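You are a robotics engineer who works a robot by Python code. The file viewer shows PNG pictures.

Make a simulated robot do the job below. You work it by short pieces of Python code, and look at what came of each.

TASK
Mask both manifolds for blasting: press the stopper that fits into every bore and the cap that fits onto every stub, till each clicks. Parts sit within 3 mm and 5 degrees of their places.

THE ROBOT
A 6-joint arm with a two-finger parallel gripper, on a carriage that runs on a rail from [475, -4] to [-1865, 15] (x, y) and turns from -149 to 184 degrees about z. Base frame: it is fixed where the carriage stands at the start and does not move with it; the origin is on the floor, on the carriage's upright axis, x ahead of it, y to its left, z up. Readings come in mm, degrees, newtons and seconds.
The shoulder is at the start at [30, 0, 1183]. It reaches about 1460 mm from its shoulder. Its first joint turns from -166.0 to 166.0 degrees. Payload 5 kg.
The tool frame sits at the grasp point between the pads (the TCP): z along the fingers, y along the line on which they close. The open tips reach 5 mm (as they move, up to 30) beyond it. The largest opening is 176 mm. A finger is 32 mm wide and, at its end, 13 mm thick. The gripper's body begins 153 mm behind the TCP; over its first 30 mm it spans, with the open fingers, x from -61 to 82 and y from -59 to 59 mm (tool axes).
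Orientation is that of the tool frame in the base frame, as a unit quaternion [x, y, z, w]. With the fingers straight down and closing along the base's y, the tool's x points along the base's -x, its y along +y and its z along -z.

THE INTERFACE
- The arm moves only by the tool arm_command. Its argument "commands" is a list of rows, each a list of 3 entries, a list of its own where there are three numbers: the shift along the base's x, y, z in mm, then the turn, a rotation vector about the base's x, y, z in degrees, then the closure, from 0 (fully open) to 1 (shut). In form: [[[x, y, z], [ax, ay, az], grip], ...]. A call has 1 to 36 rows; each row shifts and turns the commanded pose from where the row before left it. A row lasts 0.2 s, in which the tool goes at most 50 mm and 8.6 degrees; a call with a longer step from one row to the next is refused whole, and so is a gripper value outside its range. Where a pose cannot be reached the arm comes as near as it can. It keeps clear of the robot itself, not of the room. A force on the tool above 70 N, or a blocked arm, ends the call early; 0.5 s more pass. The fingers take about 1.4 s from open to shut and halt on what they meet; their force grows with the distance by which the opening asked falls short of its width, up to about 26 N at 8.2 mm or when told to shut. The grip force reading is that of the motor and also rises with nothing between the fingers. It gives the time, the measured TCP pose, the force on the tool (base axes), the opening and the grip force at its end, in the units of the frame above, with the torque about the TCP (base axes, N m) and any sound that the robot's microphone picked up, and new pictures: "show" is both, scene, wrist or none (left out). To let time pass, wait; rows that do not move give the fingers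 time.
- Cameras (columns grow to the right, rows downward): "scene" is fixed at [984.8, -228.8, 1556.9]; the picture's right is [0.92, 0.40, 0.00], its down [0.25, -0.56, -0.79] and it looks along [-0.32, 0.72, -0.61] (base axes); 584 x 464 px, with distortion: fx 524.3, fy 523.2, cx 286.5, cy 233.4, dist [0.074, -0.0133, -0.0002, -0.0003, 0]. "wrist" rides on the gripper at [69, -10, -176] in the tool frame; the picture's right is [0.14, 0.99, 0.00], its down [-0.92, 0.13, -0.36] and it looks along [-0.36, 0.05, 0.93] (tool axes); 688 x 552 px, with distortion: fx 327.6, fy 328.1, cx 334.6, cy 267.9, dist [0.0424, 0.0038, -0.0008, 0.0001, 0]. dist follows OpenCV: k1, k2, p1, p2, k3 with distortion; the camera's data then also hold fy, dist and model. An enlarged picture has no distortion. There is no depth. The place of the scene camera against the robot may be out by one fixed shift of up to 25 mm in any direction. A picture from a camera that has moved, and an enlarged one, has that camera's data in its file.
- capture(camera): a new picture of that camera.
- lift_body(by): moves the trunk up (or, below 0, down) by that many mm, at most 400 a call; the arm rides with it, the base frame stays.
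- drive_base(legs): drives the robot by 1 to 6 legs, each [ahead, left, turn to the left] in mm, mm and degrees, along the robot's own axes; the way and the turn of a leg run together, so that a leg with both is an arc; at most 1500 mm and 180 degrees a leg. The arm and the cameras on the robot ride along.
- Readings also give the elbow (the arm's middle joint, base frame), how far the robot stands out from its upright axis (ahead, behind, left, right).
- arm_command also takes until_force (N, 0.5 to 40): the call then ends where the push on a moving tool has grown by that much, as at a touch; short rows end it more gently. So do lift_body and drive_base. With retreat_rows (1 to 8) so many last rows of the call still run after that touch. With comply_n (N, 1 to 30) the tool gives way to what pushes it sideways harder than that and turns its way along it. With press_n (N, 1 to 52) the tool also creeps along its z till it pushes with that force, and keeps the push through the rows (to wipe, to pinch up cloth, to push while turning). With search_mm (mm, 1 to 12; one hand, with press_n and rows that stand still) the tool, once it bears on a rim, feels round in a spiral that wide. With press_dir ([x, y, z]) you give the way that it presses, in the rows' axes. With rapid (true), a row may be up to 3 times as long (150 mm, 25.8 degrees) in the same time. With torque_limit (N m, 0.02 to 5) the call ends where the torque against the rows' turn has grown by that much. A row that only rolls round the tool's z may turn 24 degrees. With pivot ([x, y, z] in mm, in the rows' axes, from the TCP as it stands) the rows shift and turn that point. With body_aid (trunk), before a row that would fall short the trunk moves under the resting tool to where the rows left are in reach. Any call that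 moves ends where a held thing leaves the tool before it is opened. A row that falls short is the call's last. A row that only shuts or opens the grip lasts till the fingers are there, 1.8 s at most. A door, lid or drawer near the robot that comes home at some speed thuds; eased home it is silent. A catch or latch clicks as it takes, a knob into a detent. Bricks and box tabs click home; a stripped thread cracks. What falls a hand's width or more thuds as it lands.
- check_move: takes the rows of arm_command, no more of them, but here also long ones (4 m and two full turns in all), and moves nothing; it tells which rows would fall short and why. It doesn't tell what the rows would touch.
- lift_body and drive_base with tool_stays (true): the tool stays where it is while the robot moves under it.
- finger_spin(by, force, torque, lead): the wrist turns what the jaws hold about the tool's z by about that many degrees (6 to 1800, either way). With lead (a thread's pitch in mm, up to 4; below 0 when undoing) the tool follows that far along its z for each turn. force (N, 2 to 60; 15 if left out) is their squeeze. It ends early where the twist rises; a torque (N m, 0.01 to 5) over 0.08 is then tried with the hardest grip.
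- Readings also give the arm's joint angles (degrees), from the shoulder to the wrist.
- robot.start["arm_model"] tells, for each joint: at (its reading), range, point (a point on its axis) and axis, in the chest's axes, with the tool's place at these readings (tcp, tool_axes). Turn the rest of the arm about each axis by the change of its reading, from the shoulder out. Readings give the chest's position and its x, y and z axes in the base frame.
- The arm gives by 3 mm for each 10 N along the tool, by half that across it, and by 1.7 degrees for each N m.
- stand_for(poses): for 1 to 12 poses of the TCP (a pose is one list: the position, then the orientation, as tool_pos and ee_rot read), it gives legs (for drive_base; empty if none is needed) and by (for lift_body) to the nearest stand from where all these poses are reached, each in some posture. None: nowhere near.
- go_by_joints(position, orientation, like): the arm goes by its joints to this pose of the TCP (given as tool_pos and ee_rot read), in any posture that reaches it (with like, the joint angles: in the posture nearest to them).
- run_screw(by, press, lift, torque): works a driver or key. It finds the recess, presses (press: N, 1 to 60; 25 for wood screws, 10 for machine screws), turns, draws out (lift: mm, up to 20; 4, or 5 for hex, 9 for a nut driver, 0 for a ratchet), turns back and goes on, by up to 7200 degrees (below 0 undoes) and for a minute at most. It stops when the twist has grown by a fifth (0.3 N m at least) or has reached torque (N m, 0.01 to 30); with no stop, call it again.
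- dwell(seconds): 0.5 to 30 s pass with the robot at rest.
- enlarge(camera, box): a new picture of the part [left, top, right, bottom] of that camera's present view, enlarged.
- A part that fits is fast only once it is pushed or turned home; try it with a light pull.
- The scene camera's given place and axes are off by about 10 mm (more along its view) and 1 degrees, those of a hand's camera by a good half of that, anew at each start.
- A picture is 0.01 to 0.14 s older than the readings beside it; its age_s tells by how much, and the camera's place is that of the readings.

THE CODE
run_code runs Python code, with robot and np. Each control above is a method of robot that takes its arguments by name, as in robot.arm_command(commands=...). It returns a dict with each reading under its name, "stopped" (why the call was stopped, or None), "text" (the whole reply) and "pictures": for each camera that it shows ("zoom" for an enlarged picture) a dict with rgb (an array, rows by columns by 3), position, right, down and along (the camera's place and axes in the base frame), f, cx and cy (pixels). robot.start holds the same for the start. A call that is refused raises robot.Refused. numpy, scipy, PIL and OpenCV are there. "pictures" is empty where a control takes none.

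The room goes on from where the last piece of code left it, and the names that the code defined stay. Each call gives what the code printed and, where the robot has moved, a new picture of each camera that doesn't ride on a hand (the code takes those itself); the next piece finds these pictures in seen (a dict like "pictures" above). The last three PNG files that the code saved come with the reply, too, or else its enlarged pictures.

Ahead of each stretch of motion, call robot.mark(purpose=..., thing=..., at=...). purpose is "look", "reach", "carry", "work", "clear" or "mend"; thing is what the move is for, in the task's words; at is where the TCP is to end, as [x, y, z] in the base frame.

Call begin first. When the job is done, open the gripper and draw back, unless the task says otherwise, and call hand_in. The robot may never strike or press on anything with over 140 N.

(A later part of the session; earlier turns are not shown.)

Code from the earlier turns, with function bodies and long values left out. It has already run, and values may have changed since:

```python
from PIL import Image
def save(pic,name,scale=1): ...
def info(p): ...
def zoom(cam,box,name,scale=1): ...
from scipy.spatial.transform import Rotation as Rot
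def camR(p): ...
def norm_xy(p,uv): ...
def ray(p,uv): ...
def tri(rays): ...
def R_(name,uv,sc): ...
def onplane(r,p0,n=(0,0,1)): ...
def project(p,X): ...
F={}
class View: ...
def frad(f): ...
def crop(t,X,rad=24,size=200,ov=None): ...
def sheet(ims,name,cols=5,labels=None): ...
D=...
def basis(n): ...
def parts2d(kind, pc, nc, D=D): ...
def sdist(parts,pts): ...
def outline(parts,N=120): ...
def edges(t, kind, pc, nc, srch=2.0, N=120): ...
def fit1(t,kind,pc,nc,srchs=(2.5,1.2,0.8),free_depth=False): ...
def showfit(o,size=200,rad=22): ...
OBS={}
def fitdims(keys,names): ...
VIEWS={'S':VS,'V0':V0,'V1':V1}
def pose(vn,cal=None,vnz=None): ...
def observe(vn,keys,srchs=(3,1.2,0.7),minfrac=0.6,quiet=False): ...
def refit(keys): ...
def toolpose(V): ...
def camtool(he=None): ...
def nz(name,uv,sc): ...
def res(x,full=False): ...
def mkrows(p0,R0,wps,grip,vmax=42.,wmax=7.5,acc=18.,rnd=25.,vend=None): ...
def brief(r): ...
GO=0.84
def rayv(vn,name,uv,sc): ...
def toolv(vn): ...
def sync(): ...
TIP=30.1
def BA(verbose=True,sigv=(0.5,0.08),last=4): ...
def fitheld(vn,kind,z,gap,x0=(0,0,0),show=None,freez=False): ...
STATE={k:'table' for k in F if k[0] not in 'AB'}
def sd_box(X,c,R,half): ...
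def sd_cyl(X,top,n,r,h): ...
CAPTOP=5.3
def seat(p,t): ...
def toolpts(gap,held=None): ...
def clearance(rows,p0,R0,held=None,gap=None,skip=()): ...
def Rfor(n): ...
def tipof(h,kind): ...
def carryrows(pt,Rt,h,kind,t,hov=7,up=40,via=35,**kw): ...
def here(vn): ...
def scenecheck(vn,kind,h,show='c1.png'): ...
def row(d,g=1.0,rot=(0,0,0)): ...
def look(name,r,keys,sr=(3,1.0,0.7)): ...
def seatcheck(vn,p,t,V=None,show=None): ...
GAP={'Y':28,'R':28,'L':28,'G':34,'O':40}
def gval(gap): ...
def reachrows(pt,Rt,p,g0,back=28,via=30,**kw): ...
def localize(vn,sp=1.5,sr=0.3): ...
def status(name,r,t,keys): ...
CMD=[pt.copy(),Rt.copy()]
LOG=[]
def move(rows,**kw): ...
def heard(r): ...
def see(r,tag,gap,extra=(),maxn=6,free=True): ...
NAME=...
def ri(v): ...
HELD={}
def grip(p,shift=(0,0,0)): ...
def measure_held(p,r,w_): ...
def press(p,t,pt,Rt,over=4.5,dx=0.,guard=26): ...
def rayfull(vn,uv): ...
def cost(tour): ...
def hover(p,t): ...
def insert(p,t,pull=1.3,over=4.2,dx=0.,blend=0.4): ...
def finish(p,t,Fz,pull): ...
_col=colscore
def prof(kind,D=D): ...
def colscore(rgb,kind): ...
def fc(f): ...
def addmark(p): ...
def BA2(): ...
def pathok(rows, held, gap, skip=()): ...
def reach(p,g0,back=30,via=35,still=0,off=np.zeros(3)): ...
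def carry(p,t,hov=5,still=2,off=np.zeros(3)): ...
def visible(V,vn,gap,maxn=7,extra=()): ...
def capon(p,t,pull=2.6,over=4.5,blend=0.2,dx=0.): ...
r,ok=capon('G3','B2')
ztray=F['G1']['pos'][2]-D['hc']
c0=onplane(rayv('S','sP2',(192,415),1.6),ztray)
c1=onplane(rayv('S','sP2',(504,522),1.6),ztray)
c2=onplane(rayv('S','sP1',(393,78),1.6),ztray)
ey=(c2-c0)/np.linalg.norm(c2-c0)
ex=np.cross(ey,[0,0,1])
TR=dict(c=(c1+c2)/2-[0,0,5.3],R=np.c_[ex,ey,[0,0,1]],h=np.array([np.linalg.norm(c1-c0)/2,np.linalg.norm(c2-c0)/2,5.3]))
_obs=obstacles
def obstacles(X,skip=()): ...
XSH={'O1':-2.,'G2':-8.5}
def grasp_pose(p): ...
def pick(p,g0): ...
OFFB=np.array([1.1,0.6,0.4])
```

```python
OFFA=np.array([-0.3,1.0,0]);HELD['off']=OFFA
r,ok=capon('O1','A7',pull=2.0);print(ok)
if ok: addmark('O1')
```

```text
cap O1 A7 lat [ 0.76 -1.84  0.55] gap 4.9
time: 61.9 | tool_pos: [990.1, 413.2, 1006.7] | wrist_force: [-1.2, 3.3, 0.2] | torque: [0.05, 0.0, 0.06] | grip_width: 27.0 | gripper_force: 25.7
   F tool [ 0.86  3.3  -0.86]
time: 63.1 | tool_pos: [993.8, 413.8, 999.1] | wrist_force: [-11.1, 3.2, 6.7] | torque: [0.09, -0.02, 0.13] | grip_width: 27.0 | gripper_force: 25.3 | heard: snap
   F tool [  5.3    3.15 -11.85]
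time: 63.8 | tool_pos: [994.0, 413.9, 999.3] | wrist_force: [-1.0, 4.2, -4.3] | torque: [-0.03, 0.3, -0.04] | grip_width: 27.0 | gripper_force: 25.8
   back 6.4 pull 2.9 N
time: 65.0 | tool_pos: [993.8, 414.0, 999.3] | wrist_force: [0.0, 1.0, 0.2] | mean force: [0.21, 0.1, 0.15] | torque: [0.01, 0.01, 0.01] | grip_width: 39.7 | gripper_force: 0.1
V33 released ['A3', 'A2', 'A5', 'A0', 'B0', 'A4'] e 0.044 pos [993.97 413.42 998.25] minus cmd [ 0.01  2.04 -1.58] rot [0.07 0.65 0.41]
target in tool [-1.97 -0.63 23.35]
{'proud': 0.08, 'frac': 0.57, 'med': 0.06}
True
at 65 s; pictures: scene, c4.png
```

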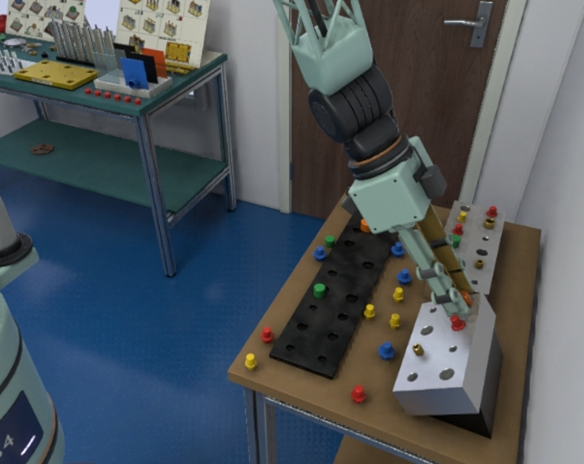

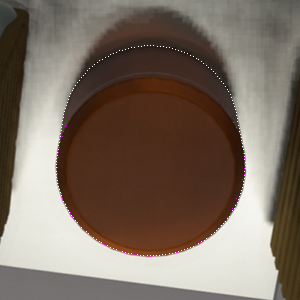

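```python
pick('Y3',gval(40));hover('Y3','A3')
```

```text
reach Y3 8 rows, add 0 (3.5, 11.8, 'O1', 3.2)
time: 67.5 | tool_pos: [916.6, 408.4, 925.9] | wrist_force: [0.1, 0.2, -0.3] | torque: [0.04, -0.05, 0.02] | grip_width: 28.1 | gripper_force: 0.0
V34 grasp ['A3', 'A0', 'Y2', 'B1', 'Y3'] e 0.015 pos [917.54 408.68 925.52] minus cmd [1.09 0.54 0.82] rot [0.02 0.19 0.13]
piece in tool [-0.07  0.05 19.07] seen
time: 68.0 | tool_pos: [916.7, 408.3, 926.0] | wrist_force: [-0.1, 0.3, 0.3] | mean force: [0.02, -0.04, 0.07] | torque: [-0.02, 0.0, -0.01] | grip_width: 13.0 | gripper_force: 26.0
V35 gripped ['A0', 'B0', 'Y2', 'B1', 'L1', 'Y4'] e 0.026 pos [917.45 408.59 925.86] minus cmd [1.   0.45 1.16] rot [0.09 0.11 0.11]
piece was at [-0.14  0.12 19.42] fit (array([-0.03, -0.37, 19.42]), np.float64(-0.91), 106, np.float64(0.031))
carry Y3 A3 8 rows, up 35 (0.9, -1.1, 'table', 0.0)
time: 70.6 | tool_pos: [944.8, 414.2, 981.8] | wrist_force: [-0.4, 0.3, 0.2] | mean force: [0.43, 0.15, 0.11] | torque: [0.02, 0.0, 0.0] | grip_width: 13.0 | gripper_force: 25.7
V36 hover ['Y2', 'A0', 'A5', 'B0', 'A4', 'Y4', 'B1'] e 0.029 pos [943.51 413.74 981.99] minus cmd [ 0.    0.99 -0.94] rot [-0.17  0.1   0.31]
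target in tool [-0.51 -0.33 52.12] tip [-0.14 -0.3  48.07]
scene {'dx': np.float64(-0.3439152701343884), 'dz': np.float64(-0.39332792276501694), 'N': 36, 'med': np.float64(0.049146080505668516)}
wrist (array([-0.21, -0.31, 19.42]), np.float64(-2.38), 50, np.float64(0.008))
at 71 s; pictures: scene, c1.png, c2.png, c3.png
```

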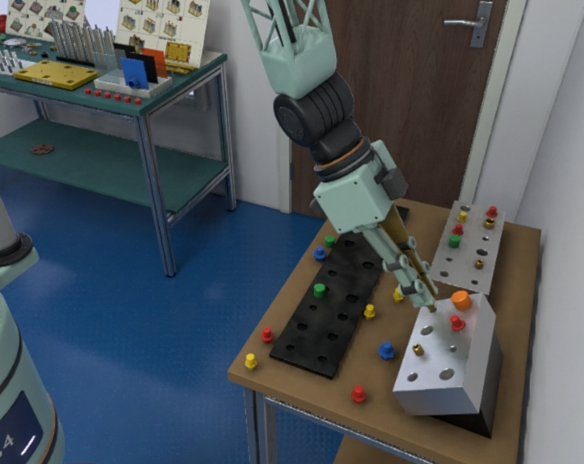

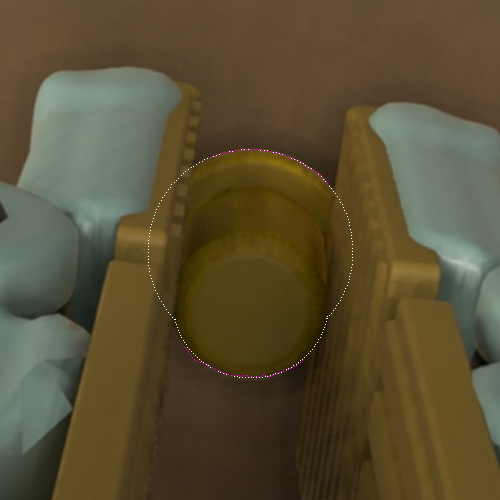

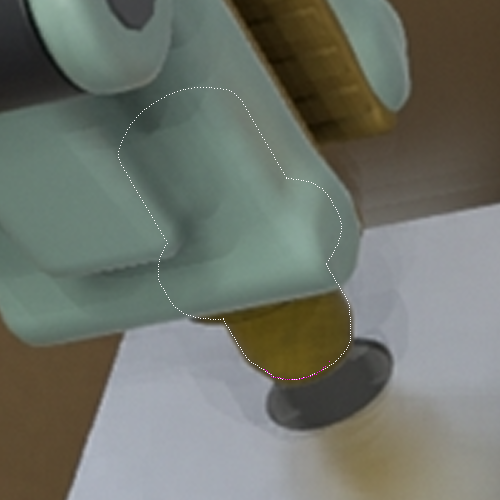

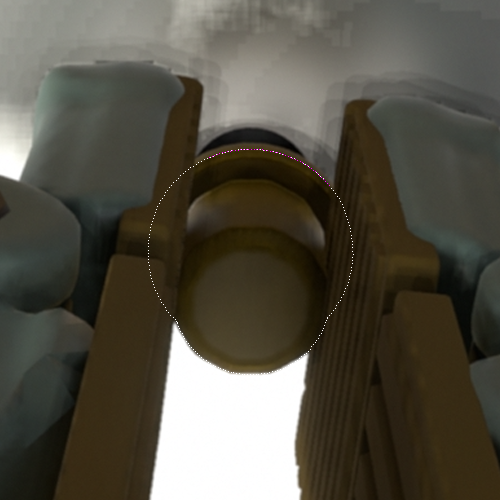

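```python
OFFA=np.array([-0.1,1.2,-0.9]);HELD['off']=OFFA
r,ok=insert('Y3','A3',pull=2.0,over=4.8);print(ok)
if ok: addmark('Y3')
```

```text
press Y3 A3 lat [ 0.32 -0.11  0.22] gap 4.1 total 20.4
time: 72.3 | tool_pos: [953.3, 413.4, 969.3] | wrist_force: [-5.5, 1.0, 11.2] | torque: [-0.17, 0.19, -0.15] | grip_width: 13.0 | gripper_force: 26.0 | heard: snap
   F tool [ -1.89   0.92 -12.34]
time: 73.1 | tool_pos: [953.3, 413.7, 969.5] | wrist_force: [4.9, 5.1, -0.2] | torque: [-0.09, 0.15, -0.06] | grip_width: 13.0 | gripper_force: 25.5
   back 6.6 pull 2.9 N
time: 75.2 | tool_pos: [953.3, 413.8, 969.8] | wrist_force: [-1.1, -0.5, -0.1] | mean force: [0.21, -0.66, 0.93] | torque: [0.01, -0.02, -0.01] | grip_width: 28.2 | gripper_force: 0.2
V37 released ['Y2', 'A0', 'B0', 'Y4', 'A4', 'B1'] e 0.025 pos [952.58 414.2  970.03] minus cmd [ 0.81  1.64 -1.75] rot [-0.51  0.43  0.22]
target in tool [-0.11 -0.66 37.13]
{'proud': -0.79, 'frac': 0.85, 'med': 0.21}
True
at 75 s; pictures: scene, c4.png
```

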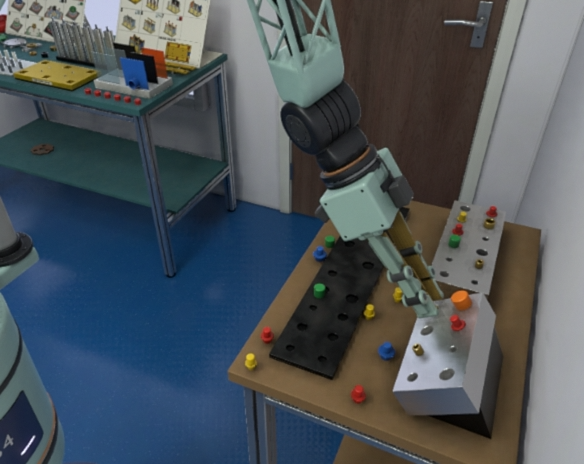

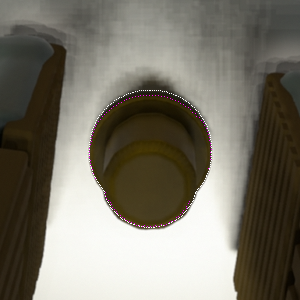

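```python
def finish(p,t,Fz,pull):
    n=F[t]['n'];g1=gval(GAP[p[0]])
    back=Fz*0.37+pull
    robot.mark(purpose='work',thing='check the '+NAME[p[0]]+' with a light pull',at=ri(CMD[0]+n*Fz*0.33))
    r2=move([row(n*back*0.7),row(n*back*0.3),row([0,0,0])]);pl=-np.array(r2['wrist_force'])@n;print('   back %.1f pull %.1f N'%(back,pl))
    PULL[p]=round(float(pl),1)
    if 'pop' in heard(r2): print('POPPED');return r2,False
    robot.mark(purpose='clear',thing=NAME[p[0]],at=ri(CMD[0]))
    r3=move([row(n*0.1,g1),row(n*0.3,g1),row(n*0.3,g1)]);STATE[p]=t
    vn,pt,Rt=see(r3,'released',GAP[p[0]])
    print('target in tool',Rt.T@(F[t]['pos']-pt))
    s_=seatcheck(vn,p,t,show='c4.png');print(s_ and {k:v for k,v in s_.items() if k!='im'})
    return r3,'pop' not in heard(r3)
PULL={'R5':2.1,'G3':4.7,'O1':2.9,'Y3':2.9}
def combo():
    import os
    ims=[np.array(Image.open(f).convert('RGB').resize((330,330))) for f in('c1.png','c2.png','c3.png','c4.png') if os.path.exists(f)]
    for f in('c1.png','c2.png','c3.png','c4.png'):
        if os.path.exists(f): os.remove(f)
    if ims: sheet(ims,'all.png',4)
def job(p,t):
    g0=float(LASTG[0]);h=pick(p,g0)
    if h is not None and h['N']>60 and h['med']<0.07 and (abs(h['tilt']+0.8)>3.0): combo();raise RuntimeError('tilted in fingers?')
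    hover(p,t);sc=HELD['sc']
    if sc and sc['N']>30 and (abs(sc['dx'])>0.9 or abs(sc['dz'])>1.6): combo();raise RuntimeError('scene check')
    pl=2.0 if t[0]=='A' else 2.6
    r,ok=capon(p,t,pull=pl,over=4.6) if p[0] in 'GO' else insert(p,t,pull=pl,over=4.7)
    LASTG[0]=gval(GAP[p[0]]);combo();print('OK' if ok else 'NOT OK',p,t)
    if ok: addmark(p)
    return ok
LASTG=[GO]
import os
for f in('c1.png','c2.png','c3.png','c4.png'):
    if os.path.exists(f): os.remove(f)
job('Y2','B6')
```

```text
reach Y2 8 rows, add 0 (3.8, 5.3, 'Y2', 10.0)
time: 77.7 | tool_pos: [872.5, 412.6, 925.6] | wrist_force: [-0.4, -0.5, -0.1] | torque: [0.0, -0.03, 0.0] | grip_width: 28.2 | gripper_force: 0.0
V38 grasp ['G1', 'A0', 'L4', 'L2', 'Y2'] e 0.026 pos [872.55 412.19 924.96] minus cmd [1.86 0.37 0.25] rot [-0.09  0.23  0.27]
piece in tool [ 0.69  0.26 18.51] seen
time: 78.5 | tool_pos: [872.6, 412.7, 925.7] | wrist_force: [0.4, 0.2, 0.0] | mean force: [-0.2, -0.09, -0.04] | torque: [-0.06, 0.0, 0.0] | grip_width: 12.6 | gripper_force: 25.8
V39 gripped ['G1', 'A0', 'L4', 'L2', 'R3', 'L3'] e 0.015 pos [872.62 412.17 924.99] minus cmd [1.93 0.36 0.28] rot [0.01 0.2  0.23]
piece was at [ 0.77  0.24 18.55] fit (array([ 0.96, -0.4 , 18.55]), np.float64(-1.16), 105, np.float64(0.042))
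carry Y2 B6 8 rows, up 35 (1.8, -0.2, 'table', 0.0)
time: 80.7 | tool_pos: [1027.5, 523.2, 980.1] | wrist_force: [-0.8, 0.0, -0.3] | mean force: [0.19, 0.47, -0.22] | torque: [0.04, -0.05, 0.03] | grip_width: 12.6 | gripper_force: 25.3
V40 hover ['B0', 'B1', 'A2', 'B8', 'B9', 'B5', 'pO1'] e 0.045 pos [1027.37  522.37  979.13] minus cmd [ 1.86 -0.33 -0.12] rot [0.05 0.04 0.24]
target in tool [ 1.49  0.59 51.67] tip [ 0.77 -0.3  47.2 ]
scene {'dx': np.float64(0.43816100678993397), 'dz': np.float64(-0.3904748220493827), 'N': 62, 'med': np.float64(0.24890538081740438)}
wrist (array([ 1.16, -0.35, 18.55]), np.float64(-3.49), 108, np.float64(0.031))
press Y2 B6 lat [-0.43  0.52  0.  ] gap 4.5 total 20.8
time: 82.4 | tool_pos: [1025.7, 524.3, 963.0] | wrist_force: [-0.3, -1.6, 10.9] | torque: [-0.04, 0.11, 0.0] | grip_width: 12.6 | gripper_force: 25.9 | heard: snap
   F tool [  0.31  -1.59 -10.9 ]
time: 83.1 | tool_pos: [1025.7, 524.3, 963.1] | wrist_force: [0.9, 0.2, -7.7] | torque: [-0.03, -0.02, 0.01] | grip_width: 12.6 | gripper_force: 25.2
   back 6.6 pull 7.7 N
time: 84.7 | tool_pos: [1025.9, 523.5, 965.9] | wrist_force: [0.6, -0.3, 0.1] | torque: [0.05, 0.03, 0.0] | grip_width: 27.5 | gripper_force: 0.0
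V41 released ['B0', 'B1', 'A2', 'B8', 'B9', 'pO1'] e 0.074 pos [1026.55  523.86  966.05] minus cmd [1.47 0.64 0.22] rot [-0.12  0.05  0.26]
target in tool [ 0.68 -0.78 38.6 ]
{'proud': -0.1, 'frac': 1.0, 'med': 0.24}
OK Y2 B6
at 85 s; pictures: scene, all.png
```

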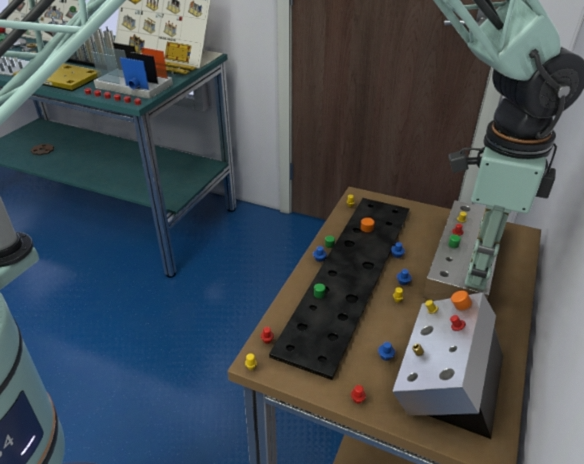

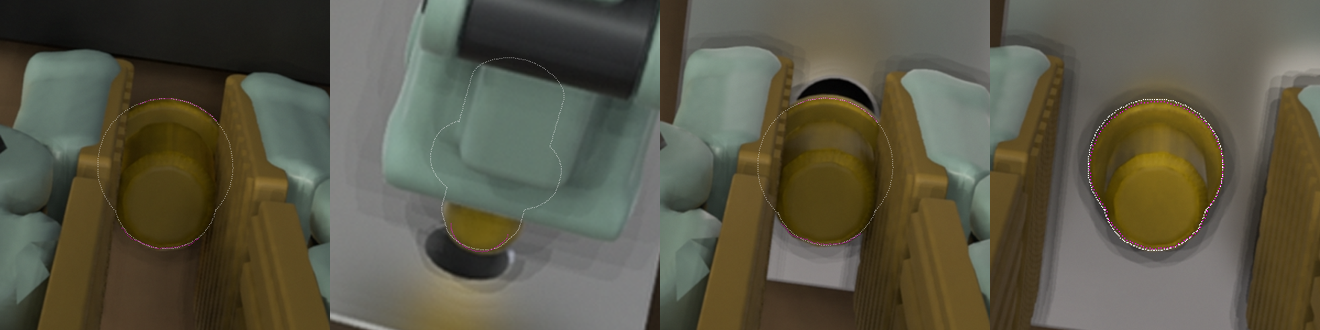

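```python
def job(p,t):
    g0=float(LASTG[0]);h=pick(p,g0)
    if h is not None and h['N']>60 and h['med']<0.07 and (abs(h['tilt']+0.8)>3.0): combo();raise RuntimeError('tilted in fingers?')
    hover(p,t);sc=HELD['sc']
    if sc and sc['N']>30 and (abs(sc['dx'])>0.9 or abs(sc['dz'])>1.6): combo();raise RuntimeError('scene check')
    # slack measured at the hover tells how much of the back-off is lost
    lag=(HELD['pt']-CMD[0]-HELD['off'])@F[t]['n']
    pl=2.0 if t[0]=='A' else float(np.clip(1.9+0.8*lag,1.4,3.3))
    r,ok=capon(p,t,pull=pl,over=4.6) if p[0] in 'GO' else insert(p,t,pull=pl,over=4.7)
    LASTG[0]=gval(GAP[p[0]]);combo();print('OK' if ok else 'NOT OK',p,t)
    if ok: addmark(p)
    return ok
job('Y4','B1')
```

```text
reach Y4 7 rows, add 10 (2.0, 14.0, 'B', 5.0)
time: 86.6 | tool_pos: [905.8, 473.8, 927.6] | wrist_force: [-1.1, -0.3, 0.1] | torque: [0.02, 0.0, -0.04] | grip_width: 27.5 | gripper_force: 0.1
V42 grasp ['A2', 'L3', 'L1', 'A1', 'Y4'] e 0.019 pos [907.27 473.61 925.61] minus cmd [ 1.36 -0.2   0.94] rot [-0.03  0.04  0.27]
piece in tool [ 0.24  0.81 19.2 ] seen
time: 87.3 | tool_pos: [905.8, 473.9, 927.7] | wrist_force: [0.1, 0.8, 0.4] | mean force: [-0.01, 0.09, -0.15] | torque: [0.0, 0.01, 0.01] | grip_width: 13.3 | gripper_force: 25.5
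V43 gripped ['A2', 'L3', 'L1', 'A1', 'pR2'] e 0.031 pos [907.44 473.39 926.11] minus cmd [ 1.52 -0.41  1.44] rot [-0.03  0.11  0.25]
piece was at [ 0.38  1.03 19.7 ] fit (array([ 0.71, -0.22, 19.7 ]), np.float64(-1.51), 105, np.float64(0.075))
carry Y4 B1 7 rows, up 45 (0.6, -1.4, 'table', 0.0)
time: 89.2 | tool_pos: [973.3, 567.9, 981.0] | wrist_force: [-0.7, -0.2, 0.3] | mean force: [-0.21, 0.12, -0.74] | torque: [0.02, -0.03, -0.01] | grip_width: 12.7 | gripper_force: 25.5
V44 hover ['B5', 'L3', 'L2', 'pO1', 'L1', 'pY3', 'pR2'] e 0.045 pos [975.04 568.32 980.69] minus cmd [1.51 0.16 0.27] rot [-0.01  0.17  0.26]
target in tool [ 0.63  0.16 53.22] tip [ 0.38 -0.3  48.35]
scene {'dx': np.float64(-1.0072069133088153), 'dz': np.float64(-1.2565106482862667), 'N': 49, 'med': np.float64(0.09906103289411344)}
wrist (array([ 0.76, -0.3 , 19.7 ]), np.float64(-2.72), 109, np.float64(0.072))
Traceback (most recent call last):
  File "code52", line 14, in <module>
    job('Y4','B1')
    ~~~^^^^^^^^^^^
  File "code52", line 6, in job
    if sc and sc['N']>30 and (abs(sc['dx'])>0.9 or abs(sc['dz'])>1.6): combo();raise RuntimeError('scene check')
                                                                               ^^^^^^^^^^^^^^^^^^^^^^^^^^^^^^^^^
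RuntimeError: scene check
at 89 s; pictures: scene, all.png
```

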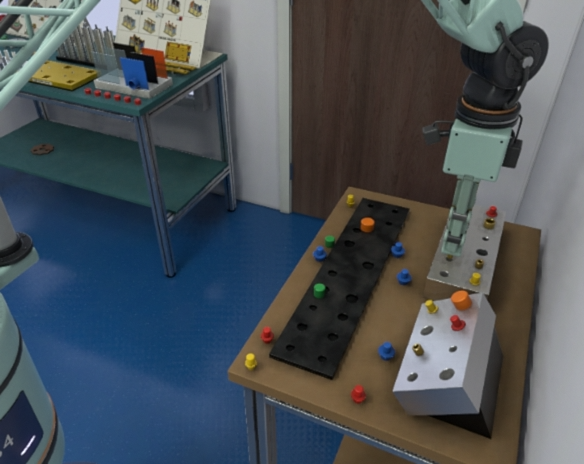

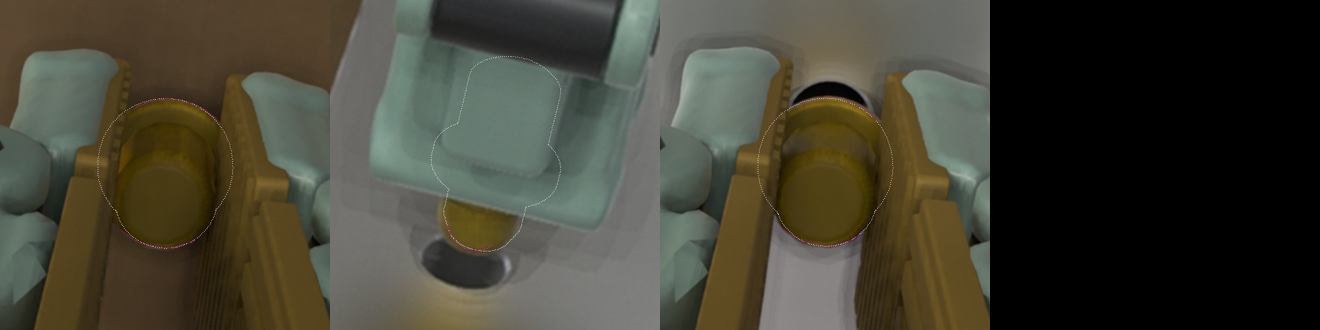

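```python
GREYBG=[False]
def colscore(rgb,kind):
    k=kind.upper() if kind in('y','r','l') else kind
    if k=='Y' and (GREYBG[0] or kind=='y'):
        r,g,b=[rgb[...,i].astype(float) for i in range(3)]
        return np.minimum((np.minimum(r,g*1.2)-b)/(r+10)-0.33,(r-0.92*g)/(r+10))
    return _col(rgb,k)
_sc=scenecheck
def scenecheck(vn,kind,h,show='c1.png'):
    GREYBG[0]=True
    try: return _sc(vn,kind,h,show)
    finally: GREYBG[0]=False
print(scenecheck(HELD['hv'],'Y',HELD,'c2.png'))
```

```text
{'dx': np.float64(-0.1359867511716775), 'dz': np.float64(-0.40338401258550655), 'N': 68, 'med': np.float64(0.06004803065647779)}
at 89 s; pictures: c2.png
```

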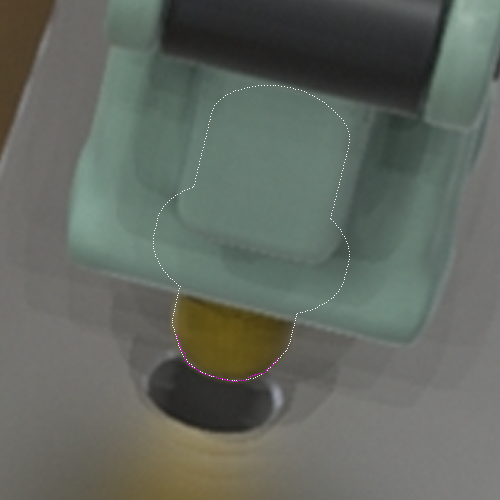

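```python
r,ok=insert('Y4','B1',pull=1.9,over=4.7);print(ok);combo()
if ok:
    addmark('Y4');OFFB=np.array([1.4,0.3,0.5])
    h=pick('G2',GO);hover('G2','B7');combo()
```

```text
press Y4 B1 lat [-0.1   0.28  0.  ] gap 4.9 total 21.2
time: 90.8 | tool_pos: [974.6, 569.0, 963.2] | wrist_force: [-1.5, 0.2, 10.6] | torque: [-0.08, 0.07, 0.0] | grip_width: 12.7 | gripper_force: 25.1 | heard: snap
   F tool [  1.53   0.2  -10.6 ]
time: 91.5 | tool_pos: [974.6, 569.0, 963.2] | wrist_force: [0.5, 0.6, -5.4] | torque: [-0.04, 0.0, -0.03] | grip_width: 12.7 | gripper_force: 26.0
   back 5.8 pull 5.4 N
time: 93.1 | tool_pos: [974.3, 571.2, 965.1] | wrist_force: [0.1, -0.1, -0.6] | torque: [-0.02, -0.01, -0.02] | grip_width: 27.9 | gripper_force: 0.0
V45 released ['B5', 'L3', 'L2', 'pO1', 'pY3', 'pR2'] e 0.053 pos [975.   569.16 966.26] minus cmd [1.58 0.71 0.47] rot [-0.15  0.21  0.24]
target in tool [ 0.61 -0.59 38.79]
{'proud': -0.37, 'frac': 1.0, 'med': 0.16}
True
reach G2 10 rows, add 0 (3.6, 5.1, 'tray', 10.0)
time: 95.6 | tool_pos: [730.4, 581.4, 915.2] | wrist_force: [0.1, 0.5, 0.2] | torque: [0.02, -0.04, -0.02] | grip_width: 33.6 | gripper_force: 0.0
V46 grasp ['G1', 'Y5', 'L3', 'G2'] e 0.038 pos [730.93 580.36 914.9 ] minus cmd [2.25 1.4  1.27] rot [-0.09  0.03  0.2 ]
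piece in tool [-7.66 -1.09 18.87] seen
time: 96.3 | tool_pos: [730.6, 581.3, 915.4] | wrist_force: [0.1, -0.3, 0.4] | mean force: [-0.03, -0.02, -0.14] | torque: [0.0, -0.02, -0.02] | grip_width: 20.0 | gripper_force: 25.4
V47 gripped ['G1', 'Y5', 'L3'] e 0.001 pos [730.94 580.24 915.33] minus cmd [2.26 1.28 1.71] rot [-0.06  0.07  0.21]
piece was at [-7.66 -0.99 19.3 ] fit (array([-7.75, -0.51, 19.3 ]), np.float64(-0.24), 80, np.float64(0.036))
Traceback (most recent call last):
  File "code54", line 5, in <module>
    h=pick('G2',GO);hover('G2','B7');combo()
                    ~~~~~^^^^^^^^^^^
  File "code39", line 14, in hover
    r=carry(p,t,off=off)
  File "code41", line 70, in carry
    else: raise RuntimeError(w_)
          ^^^^^^^^^^^^^^^^^^^^^^
RuntimeError: (0.0, -2.0, 'table', 0.0)
at 96 s; pictures: scene, all.png, c1.png
```

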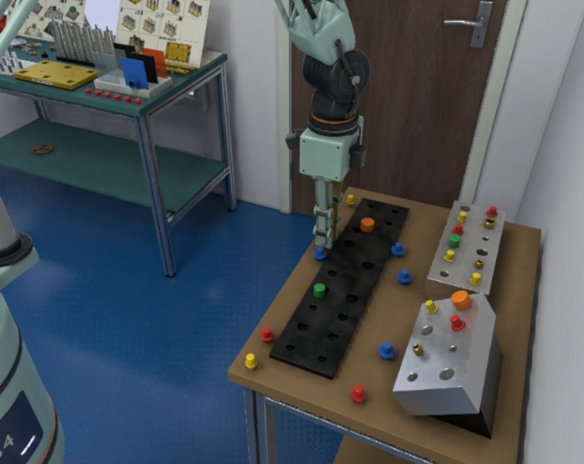

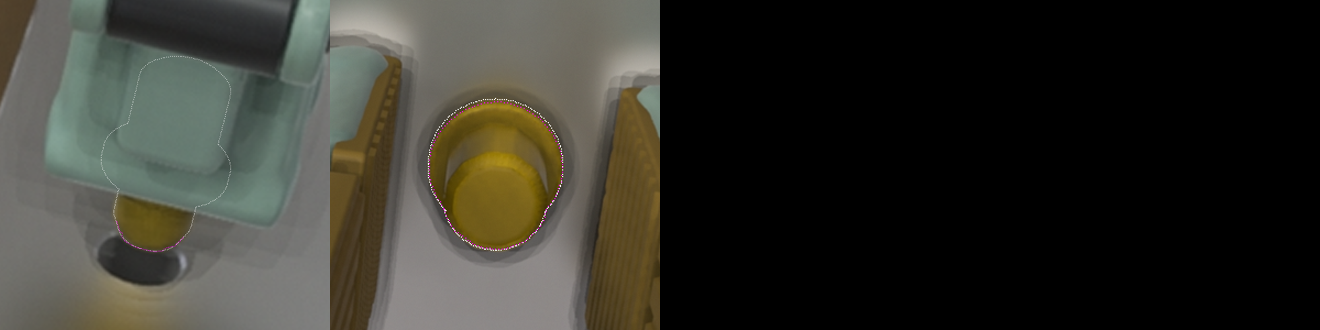

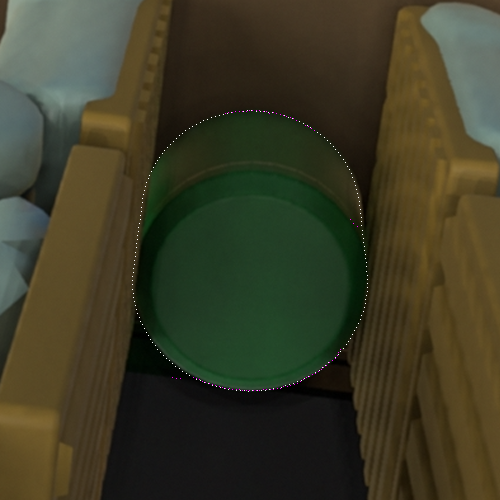

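```python
def pathok(rows,held,gap,skip=()):
    P=np.vstack([np.zeros(6),np.cumsum([np.r_[w_[0],w_[1]] for w_ in rows],0)]);n=len(rows)
    tt=np.arange(0,n+2.5,0.125);Q=np.array([np.interp(tt,np.arange(n+1),P[:,j]) for j in range(6)]).T
    for i in range(1,len(Q)): Q[i]=Q[i-1]+(Q[i]-Q[i-1])*0.2
    worst=(1e9,);o0=LOG[-1]['dp']
    for i in range(0,len(Q),2):
        q=Q[i];R=Rot.from_rotvec(q[3:],degrees=True).as_matrix()@CMD[1]
        d0=np.linalg.norm(q[:3]);d1=np.linalg.norm(q[:3]-P[-1,:3]);d=min(d0,d1)
        p=CMD[0]+q[:3]+(o0 if d0<d1 else OFFA if R[0,2]>0.3 else OFFB)
        g=gap if gap is not None else 176*(1-rows[min(int(max(tt[i]-1,0)),n-1)][2])
        TP=toolpts(g,held)
        if held: TP[len(toolpts(g)):,0]+=HELD['P'][0]
        ob=obstacles(TP@R.T+p,skip);k=min(ob,key=lambda k:ob[k].min());c=ob[k].min()
        need=-3 if (held and d0<6) else min(12,1.5+0.4*max(0,d-16))
        worst=min(worst,(round(float(c-need),1),round(float(c),1),k,round(float(tt[i]),1)))
    return worst
hover('G2','B7');combo()
```

```text
carry G2 B7 11 rows, up 35 (0.3, 1.8, 'tray', 1.2)
time: 99.1 | tool_pos: [1017.1, 568.7, 983.6] | wrist_force: [-0.8, -0.9, 0.1] | mean force: [0.18, -0.03, -0.66] | torque: [0.02, -0.02, 0.0] | grip_width: 20.0 | gripper_force: 25.3
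V48 hover ['B0', 'B9', 'B5', 'L2', 'L3', 'pO1', 'pY4'] e 0.027 pos [1018.71  568.91  983.16] minus cmd [1.68 1.06 0.23] rot [ 0.01 -0.02  0.26]
target in tool [-7.36 -1.1  42.6 ] tip [-7.66 -0.3  37.86]
scene None
wrist (array([-7.38, -0.41, 19.3 ]), np.float64(-1.61), 103, np.float64(0.021))
at 99 s; pictures: scene, all.png
```

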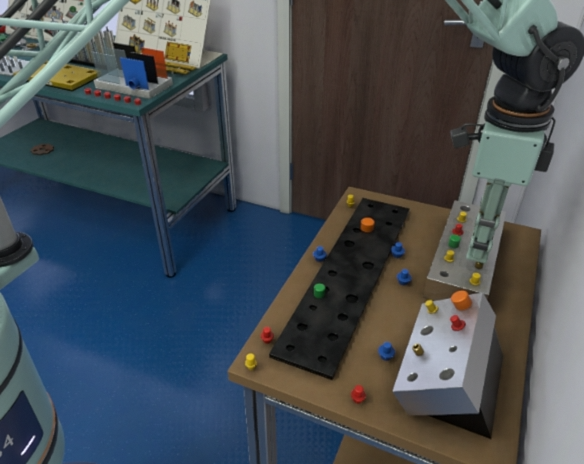

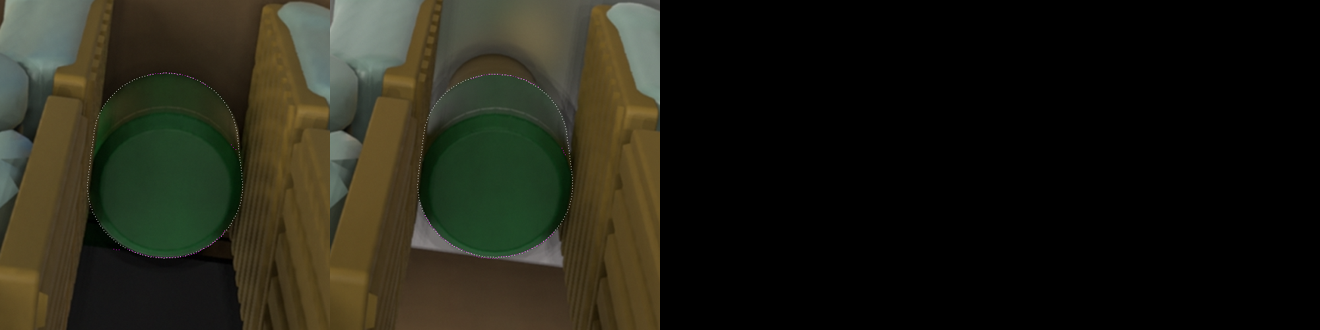

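```python
r,ok=capon('G2','B7',pull=1.7,over=4.8);print(ok);combo()
LASTG[0]=gval(34)
if ok: addmark('G2')
```

```text
cap G2 B7 lat [-0.24 -0.55  0.  ] gap 4.7
time: 100.4 | tool_pos: [1018.2, 568.3, 974.5] | wrist_force: [-0.3, -0.2, 0.5] | torque: [-0.02, -0.01, 0.01] | grip_width: 20.0 | gripper_force: 26.1
   F tool [ 0.3 -0.2 -0.5]
time: 101.5 | tool_pos: [1017.9, 567.7, 966.2] | wrist_force: [1.6, 1.0, 9.7] | torque: [0.0, -0.14, -0.05] | grip_width: 20.0 | gripper_force: 25.5 | heard: snap
   F tool [-1.61  1.   -9.7 ]
time: 102.2 | tool_pos: [1017.9, 567.7, 966.2] | wrist_force: [3.4, 2.0, -1.9] | torque: [0.19, -0.12, 0.08] | grip_width: 20.0 | gripper_force: 25.5
   back 5.3 pull 1.9 N
time: 103.4 | tool_pos: [1016.7, 568.0, 965.6] | wrist_force: [-0.3, 0.2, 0.2] | torque: [0.01, -0.02, 0.01] | grip_width: 34.2 | gripper_force: 0.0
V49 released ['B0', 'B5', 'L2', 'pY4', 'pG3'] e 0.055 pos [1017.72  567.79  966.4 ] minus cmd [0.94 0.48 0.28] rot [0.12 0.41 0.37]
target in tool [-8.55 -0.04 25.78]
{'proud': 0.19, 'frac': 0.77, 'med': 0.1}
True
at 103 s; pictures: scene, all.png
```

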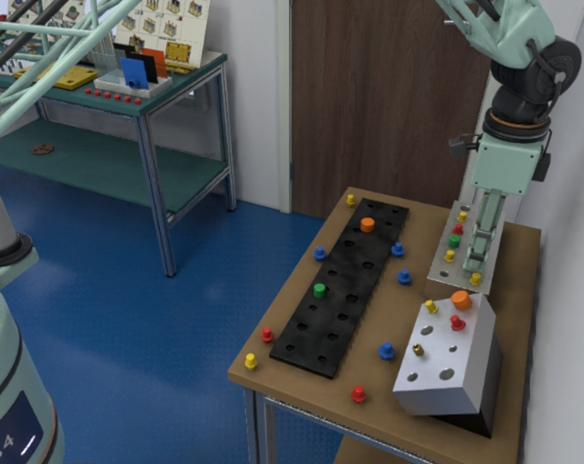

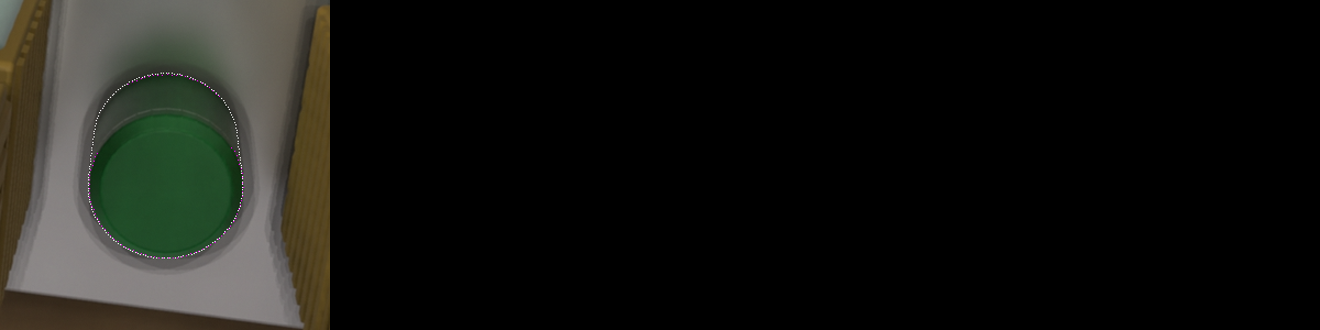

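```python
job('L4','A2')
```

```text
reach L4 11 rows, add 0 (1.4, 13.4, 'Y4', 3.8)
time: 106.1 | tool_pos: [736.2, 528.9, 925.1] | wrist_force: [-0.7, -0.6, 0.1] | torque: [0.04, 0.0, 0.0] | grip_width: 27.8 | gripper_force: 0.1
V50 grasp ['Y5', 'L1', 'L4'] e 0.004 pos [735.95 529.06 923.02] minus cmd [ 2.29  0.08 -1.53] rot [0.09 0.12 0.27]
piece in tool [ 0.85  0.19 16.63] seen
time: 106.8 | tool_pos: [736.2, 529.1, 925.2] | wrist_force: [-0.1, -0.2, -0.3] | mean force: [0.01, -0.15, -0.01] | torque: [-0.01, -0.03, 0.02] | grip_width: 12.9 | gripper_force: 25.3
V51 gripped ['G1', 'O2', 'Y5', 'L1'] e 0.019 pos [735.73 529.   923.9 ] minus cmd [ 2.07  0.02 -0.66] rot [0.17 0.17 0.27]
piece was at [ 0.62  0.23 17.51] fit (array([ 1.14, -0.54, 17.51]), np.float64(-2.63), 47, np.float64(0.024))
carry L4 A2 10 rows, up 35 (3.0, 0.0, 'table', 0.0)
time: 109.6 | tool_pos: [946.7, 365.2, 984.6] | wrist_force: [-0.1, 0.7, -0.3] | mean force: [0.78, -0.37, -0.32] | torque: [-0.02, 0.0, 0.0] | grip_width: 12.9 | gripper_force: 26.0
V52 hover ['A0', 'A4', 'R3', 'L1', 'B0', 'L2', 'B8'] e 0.022 pos [944.9  364.69 983.78] minus cmd [0.37 0.09 1.  ] rot [-0.03  0.34  0.26]
target in tool [ 1.78  0.71 52.46] tip [ 0.62 -0.3  46.16]
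scene {'dx': np.float64(-0.1757514396082323), 'dz': np.float64(-0.0036882976045147457), 'N': 84, 'med': np.float64(0.06782777014466213)}
wrist (array([-0.38,  3.62, 17.51]), np.float64(5.38), 56, np.float64(0.266))
press L4 A2 lat [-0.5   0.57 -0.35] gap 6.3 total 22.6
time: 111.2 | tool_pos: [955.3, 365.8, 969.1] | wrist_force: [-9.2, 0.1, 7.9] | torque: [0.02, -0.01, 0.0] | grip_width: 12.9 | gripper_force: 25.2 | heard: snap
   F tool [  3.09   0.06 -11.73]
time: 111.9 | tool_pos: [955.3, 365.8, 969.1] | wrist_force: [-1.4, -0.5, -3.2] | torque: [0.06, -0.01, 0.04] | grip_width: 12.9 | gripper_force: 25.3
   back 6.3 pull 1.8 N
time: 113.2 | tool_pos: [954.6, 366.7, 969.3] | wrist_force: [0.3, -0.1, 0.3] | torque: [-0.01, -0.01, 0.02] | grip_width: 27.4 | gripper_force: 0.0
V53 released ['A0', 'L1', 'R3', 'B0', 'L2', 'B8'] e 0.025 pos [953.09 365.6  969.03] minus cmd [ 0.16  0.54 -0.66] rot [0.19 0.   0.29]
target in tool [ 0.35 -0.41 35.66]
{'proud': -0.29, 'frac': 0.97, 'med': 0.04}
OK L4 A2
at 113 s; pictures: scene, all.png
```

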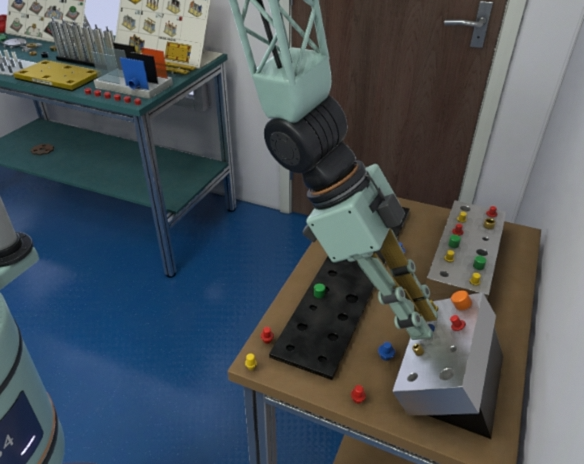

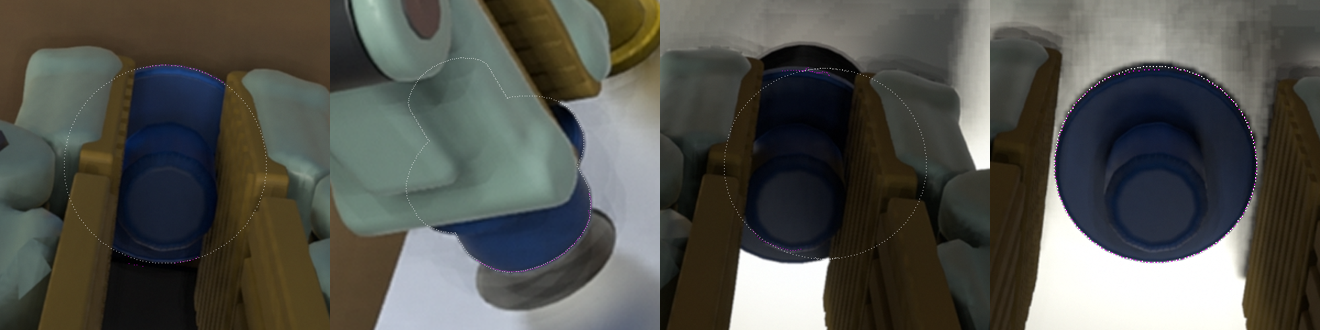

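```python
def grasp_pose(p):
    if p[0] in 'GO': return F[p]['pos']+[XSH.get(p,0),0,-12+TIP]
    return F[p]['pos']+[0,0,-D['hs']+3.4+TIP]
OFFB=np.array([1.6,0.3,0.3])
job('G1','A1')
```

```text
reach G1 9 rows, add 0 (1.6, 3.1, 'L4', 0.0)
time: 116.0 | tool_pos: [773.3, 424.6, 927.0] | wrist_force: [0.2, 0.3, 1.0] | torque: [0.06, 0.02, 0.01] | grip_width: 33.8 | gripper_force: 0.1
V54 grasp ['R1', 'O2', 'L3', 'G1'] e 0.023 pos [773.8  425.28 925.53] minus cmd [1.18 2.29 0.64] rot [-0.15  0.12  0.14]
piece in tool [-0.45 -1.95 18.45] seen
time: 116.7 | tool_pos: [773.3, 422.4, 926.9] | wrist_force: [-0.2, 0.5, 0.1] | torque: [0.04, 0.03, 0.0] | grip_width: 19.9 | gripper_force: 25.6
V55 gripped ['R1', 'O2', 'R3', 'L3'] e 0.018 pos [773.54 423.69 926.03] minus cmd [0.92 2.06 1.15] rot [-0.03  0.25  0.07]
piece was at [-0.77 -0.39 18.94] fit (array([-1.21, -0.38, 18.94]), np.float64(-0.07), 119, np.float64(0.016))
carry G1 A1 8 rows, up 35 (3.0, 0.0, 'tray', 0.0)
time: 119.7 | tool_pos: [940.3, 318.8, 986.4] | wrist_force: [0.3, -0.4, -0.5] | mean force: [0.12, -0.26, -0.41] | torque: [-0.01, -0.03, 0.03] | grip_width: 19.9 | gripper_force: 25.9
V56 hover ['R3', 'L1', 'B0', 'L2', 'B8', 'pY3', 'pY4'] e 0.040 pos [939.17 318.9  984.7 ] minus cmd [-1.27  2.26 -0.85] rot [-0.09  0.05  0.35]
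target in tool [-1.72 -1.46 43.21] tip [-0.77 -0.3  37.5 ]
scene None
wrist (array([-0.16, -0.59, 18.94]), np.float64(-14.88), 100, np.float64(0.066))
cap G1 A1 lat [ 0.63 -0.83  0.45] gap 5.7
STOPPED stopped in row 4: the force on the tool changed by as much as was asked; the commanded pose now lies on the row's line, as far along as the tool got
time: 121.4 | tool_pos: [946.4, 318.2, 980.1] | wrist_force: [-3.0, 4.5, -3.0] | torque: [0.05, 0.11, 0.04] | grip_width: 19.9 | gripper_force: 25.6 | stopped in row 4: the force on the tool changed by as much as was asked; the commanded pose now lies on the row's line, as far along as the tool got
   F tool [4.15 4.53 0.72]
RESISTANCE AT ENTRY
NOT OK G1 A1
at 121 s; pictures: scene, all.png
```

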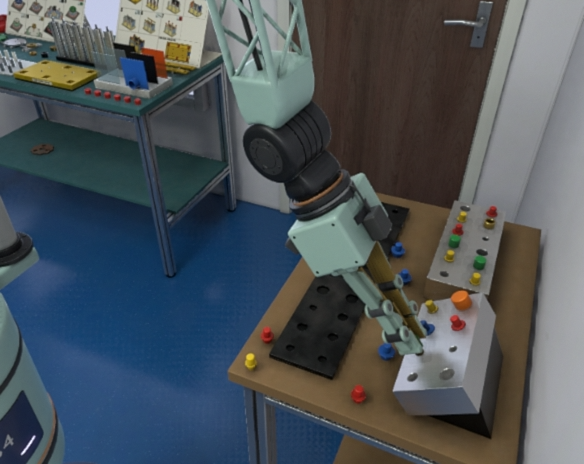

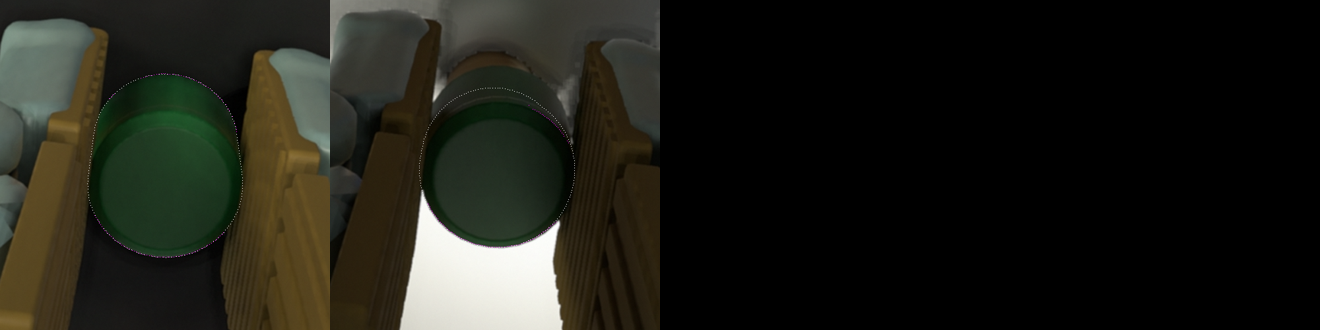

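```python
rl=dict(tool_pos=[946.4,318.2,980.1],wrist_force=[-3.0,4.5,-3.0])
vn,pt,Rt=see(rl,'entry',20,free=False)
print('stub top in tool',Rt.T@(F['A1']['pos']-pt),'cap mouth',tipof(HELD,'G'))
tA=VIEWS[HELD['vn']].tiles[-1];pc,Rc=camtool()
def heldcrop(vn,z=19):
    V=VIEWS[vn];X=V.full['position']+camR(V.full)@((np.array([-1,0,z+9.])-pc)@Rc);return crop(V.tile(X,20),X,22,400)
sheet([heldcrop(HELD['vn']),heldcrop(HELD['hv']),heldcrop(vn)],'c1.png',3)
zoom('scene',[370,305,467,382],'s1',1.4)
```

```text
V57 entry ['R3', 'L1', 'B0', 'B8', 'pY3', 'pY4'] e 0.042 pos [945.15 317.26 978.76] minus cmd [-1.77  1.52  1.14] rot [0.06 0.45 0.52]
stub top in tool [-0.47  0.02 34.92] cap mouth [-0.77 -0.3  37.5 ]
s1 (462, 584, 3) 3157.6 -496.3 -428.3
at 121 s; pictures: c1.png, s1.png
```

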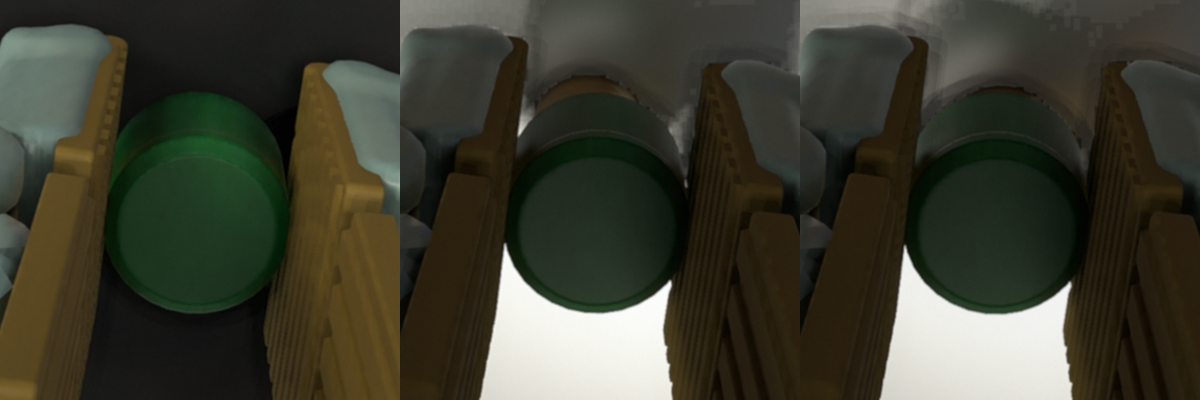

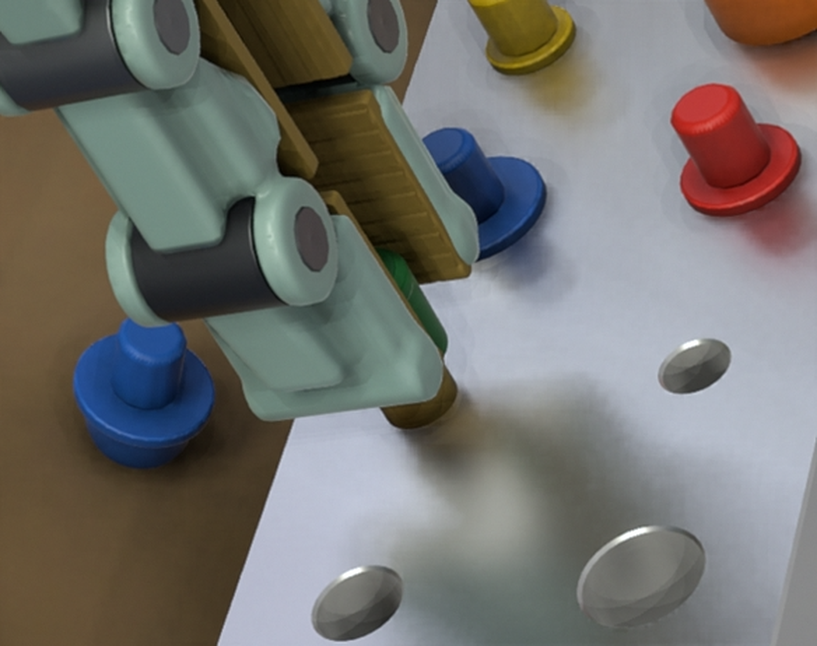

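```python
n=F['A1']['n'];CMD[0]=CMD[0]+n*((pt-OFFA-CMD[0])@n)
lat=Rt@np.array([0.85,0.8,0]);rest=15.5
robot.mark(purpose='work',thing='press the small green cap home',at=ri(pt-10.7*n))
r=move([row(lat-n*2.2),row(-n*4.2),row(-n*4.2),row(-n*3.0),row(-n*1.9)],until_force=26);print(Rt.T@r['wrist_force'])
if 'snap' in heard(r) and 'pop' not in heard(r) and not r['stopped']:
    r,ok=finish('G1','A1',float(np.array(r['wrist_force'])@n),2.0);print(ok);combo();LASTG[0]=gval(34)
    if ok: addmark('G1')
```

```text
time: 122.8 | tool_pos: [952.0, 318.1, 971.7] | wrist_force: [-8.2, -0.9, 8.9] | torque: [-0.09, 0.09, -0.07] | grip_width: 19.9 | gripper_force: 25.3 | heard: snap
[  1.72  -0.89 -11.98]
time: 123.6 | tool_pos: [952.2, 318.5, 971.9] | wrist_force: [-1.6, 0.8, -3.6] | torque: [-0.01, 0.11, -0.02] | grip_width: 19.9 | gripper_force: 25.3
   back 6.4 pull 2.0 N
time: 125.3 | tool_pos: [950.9, 317.4, 973.3] | wrist_force: [0.3, 0.0, 0.6] | torque: [0.05, -0.03, -0.01] | grip_width: 33.8 | gripper_force: 0.1
V58 released ['A5', 'R3', 'L1', 'B0', 'pY3', 'B8'] e 0.017 pos [949.81 318.2  972.68] minus cmd [0.31 1.7  0.24] rot [ 0.11 -0.01  0.26]
target in tool [ 0.15 -0.88 27.26]
{'proud': -0.02, 'frac': 0.64, 'med': 0.08}
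True
at 125 s; pictures: scene, all.png
```

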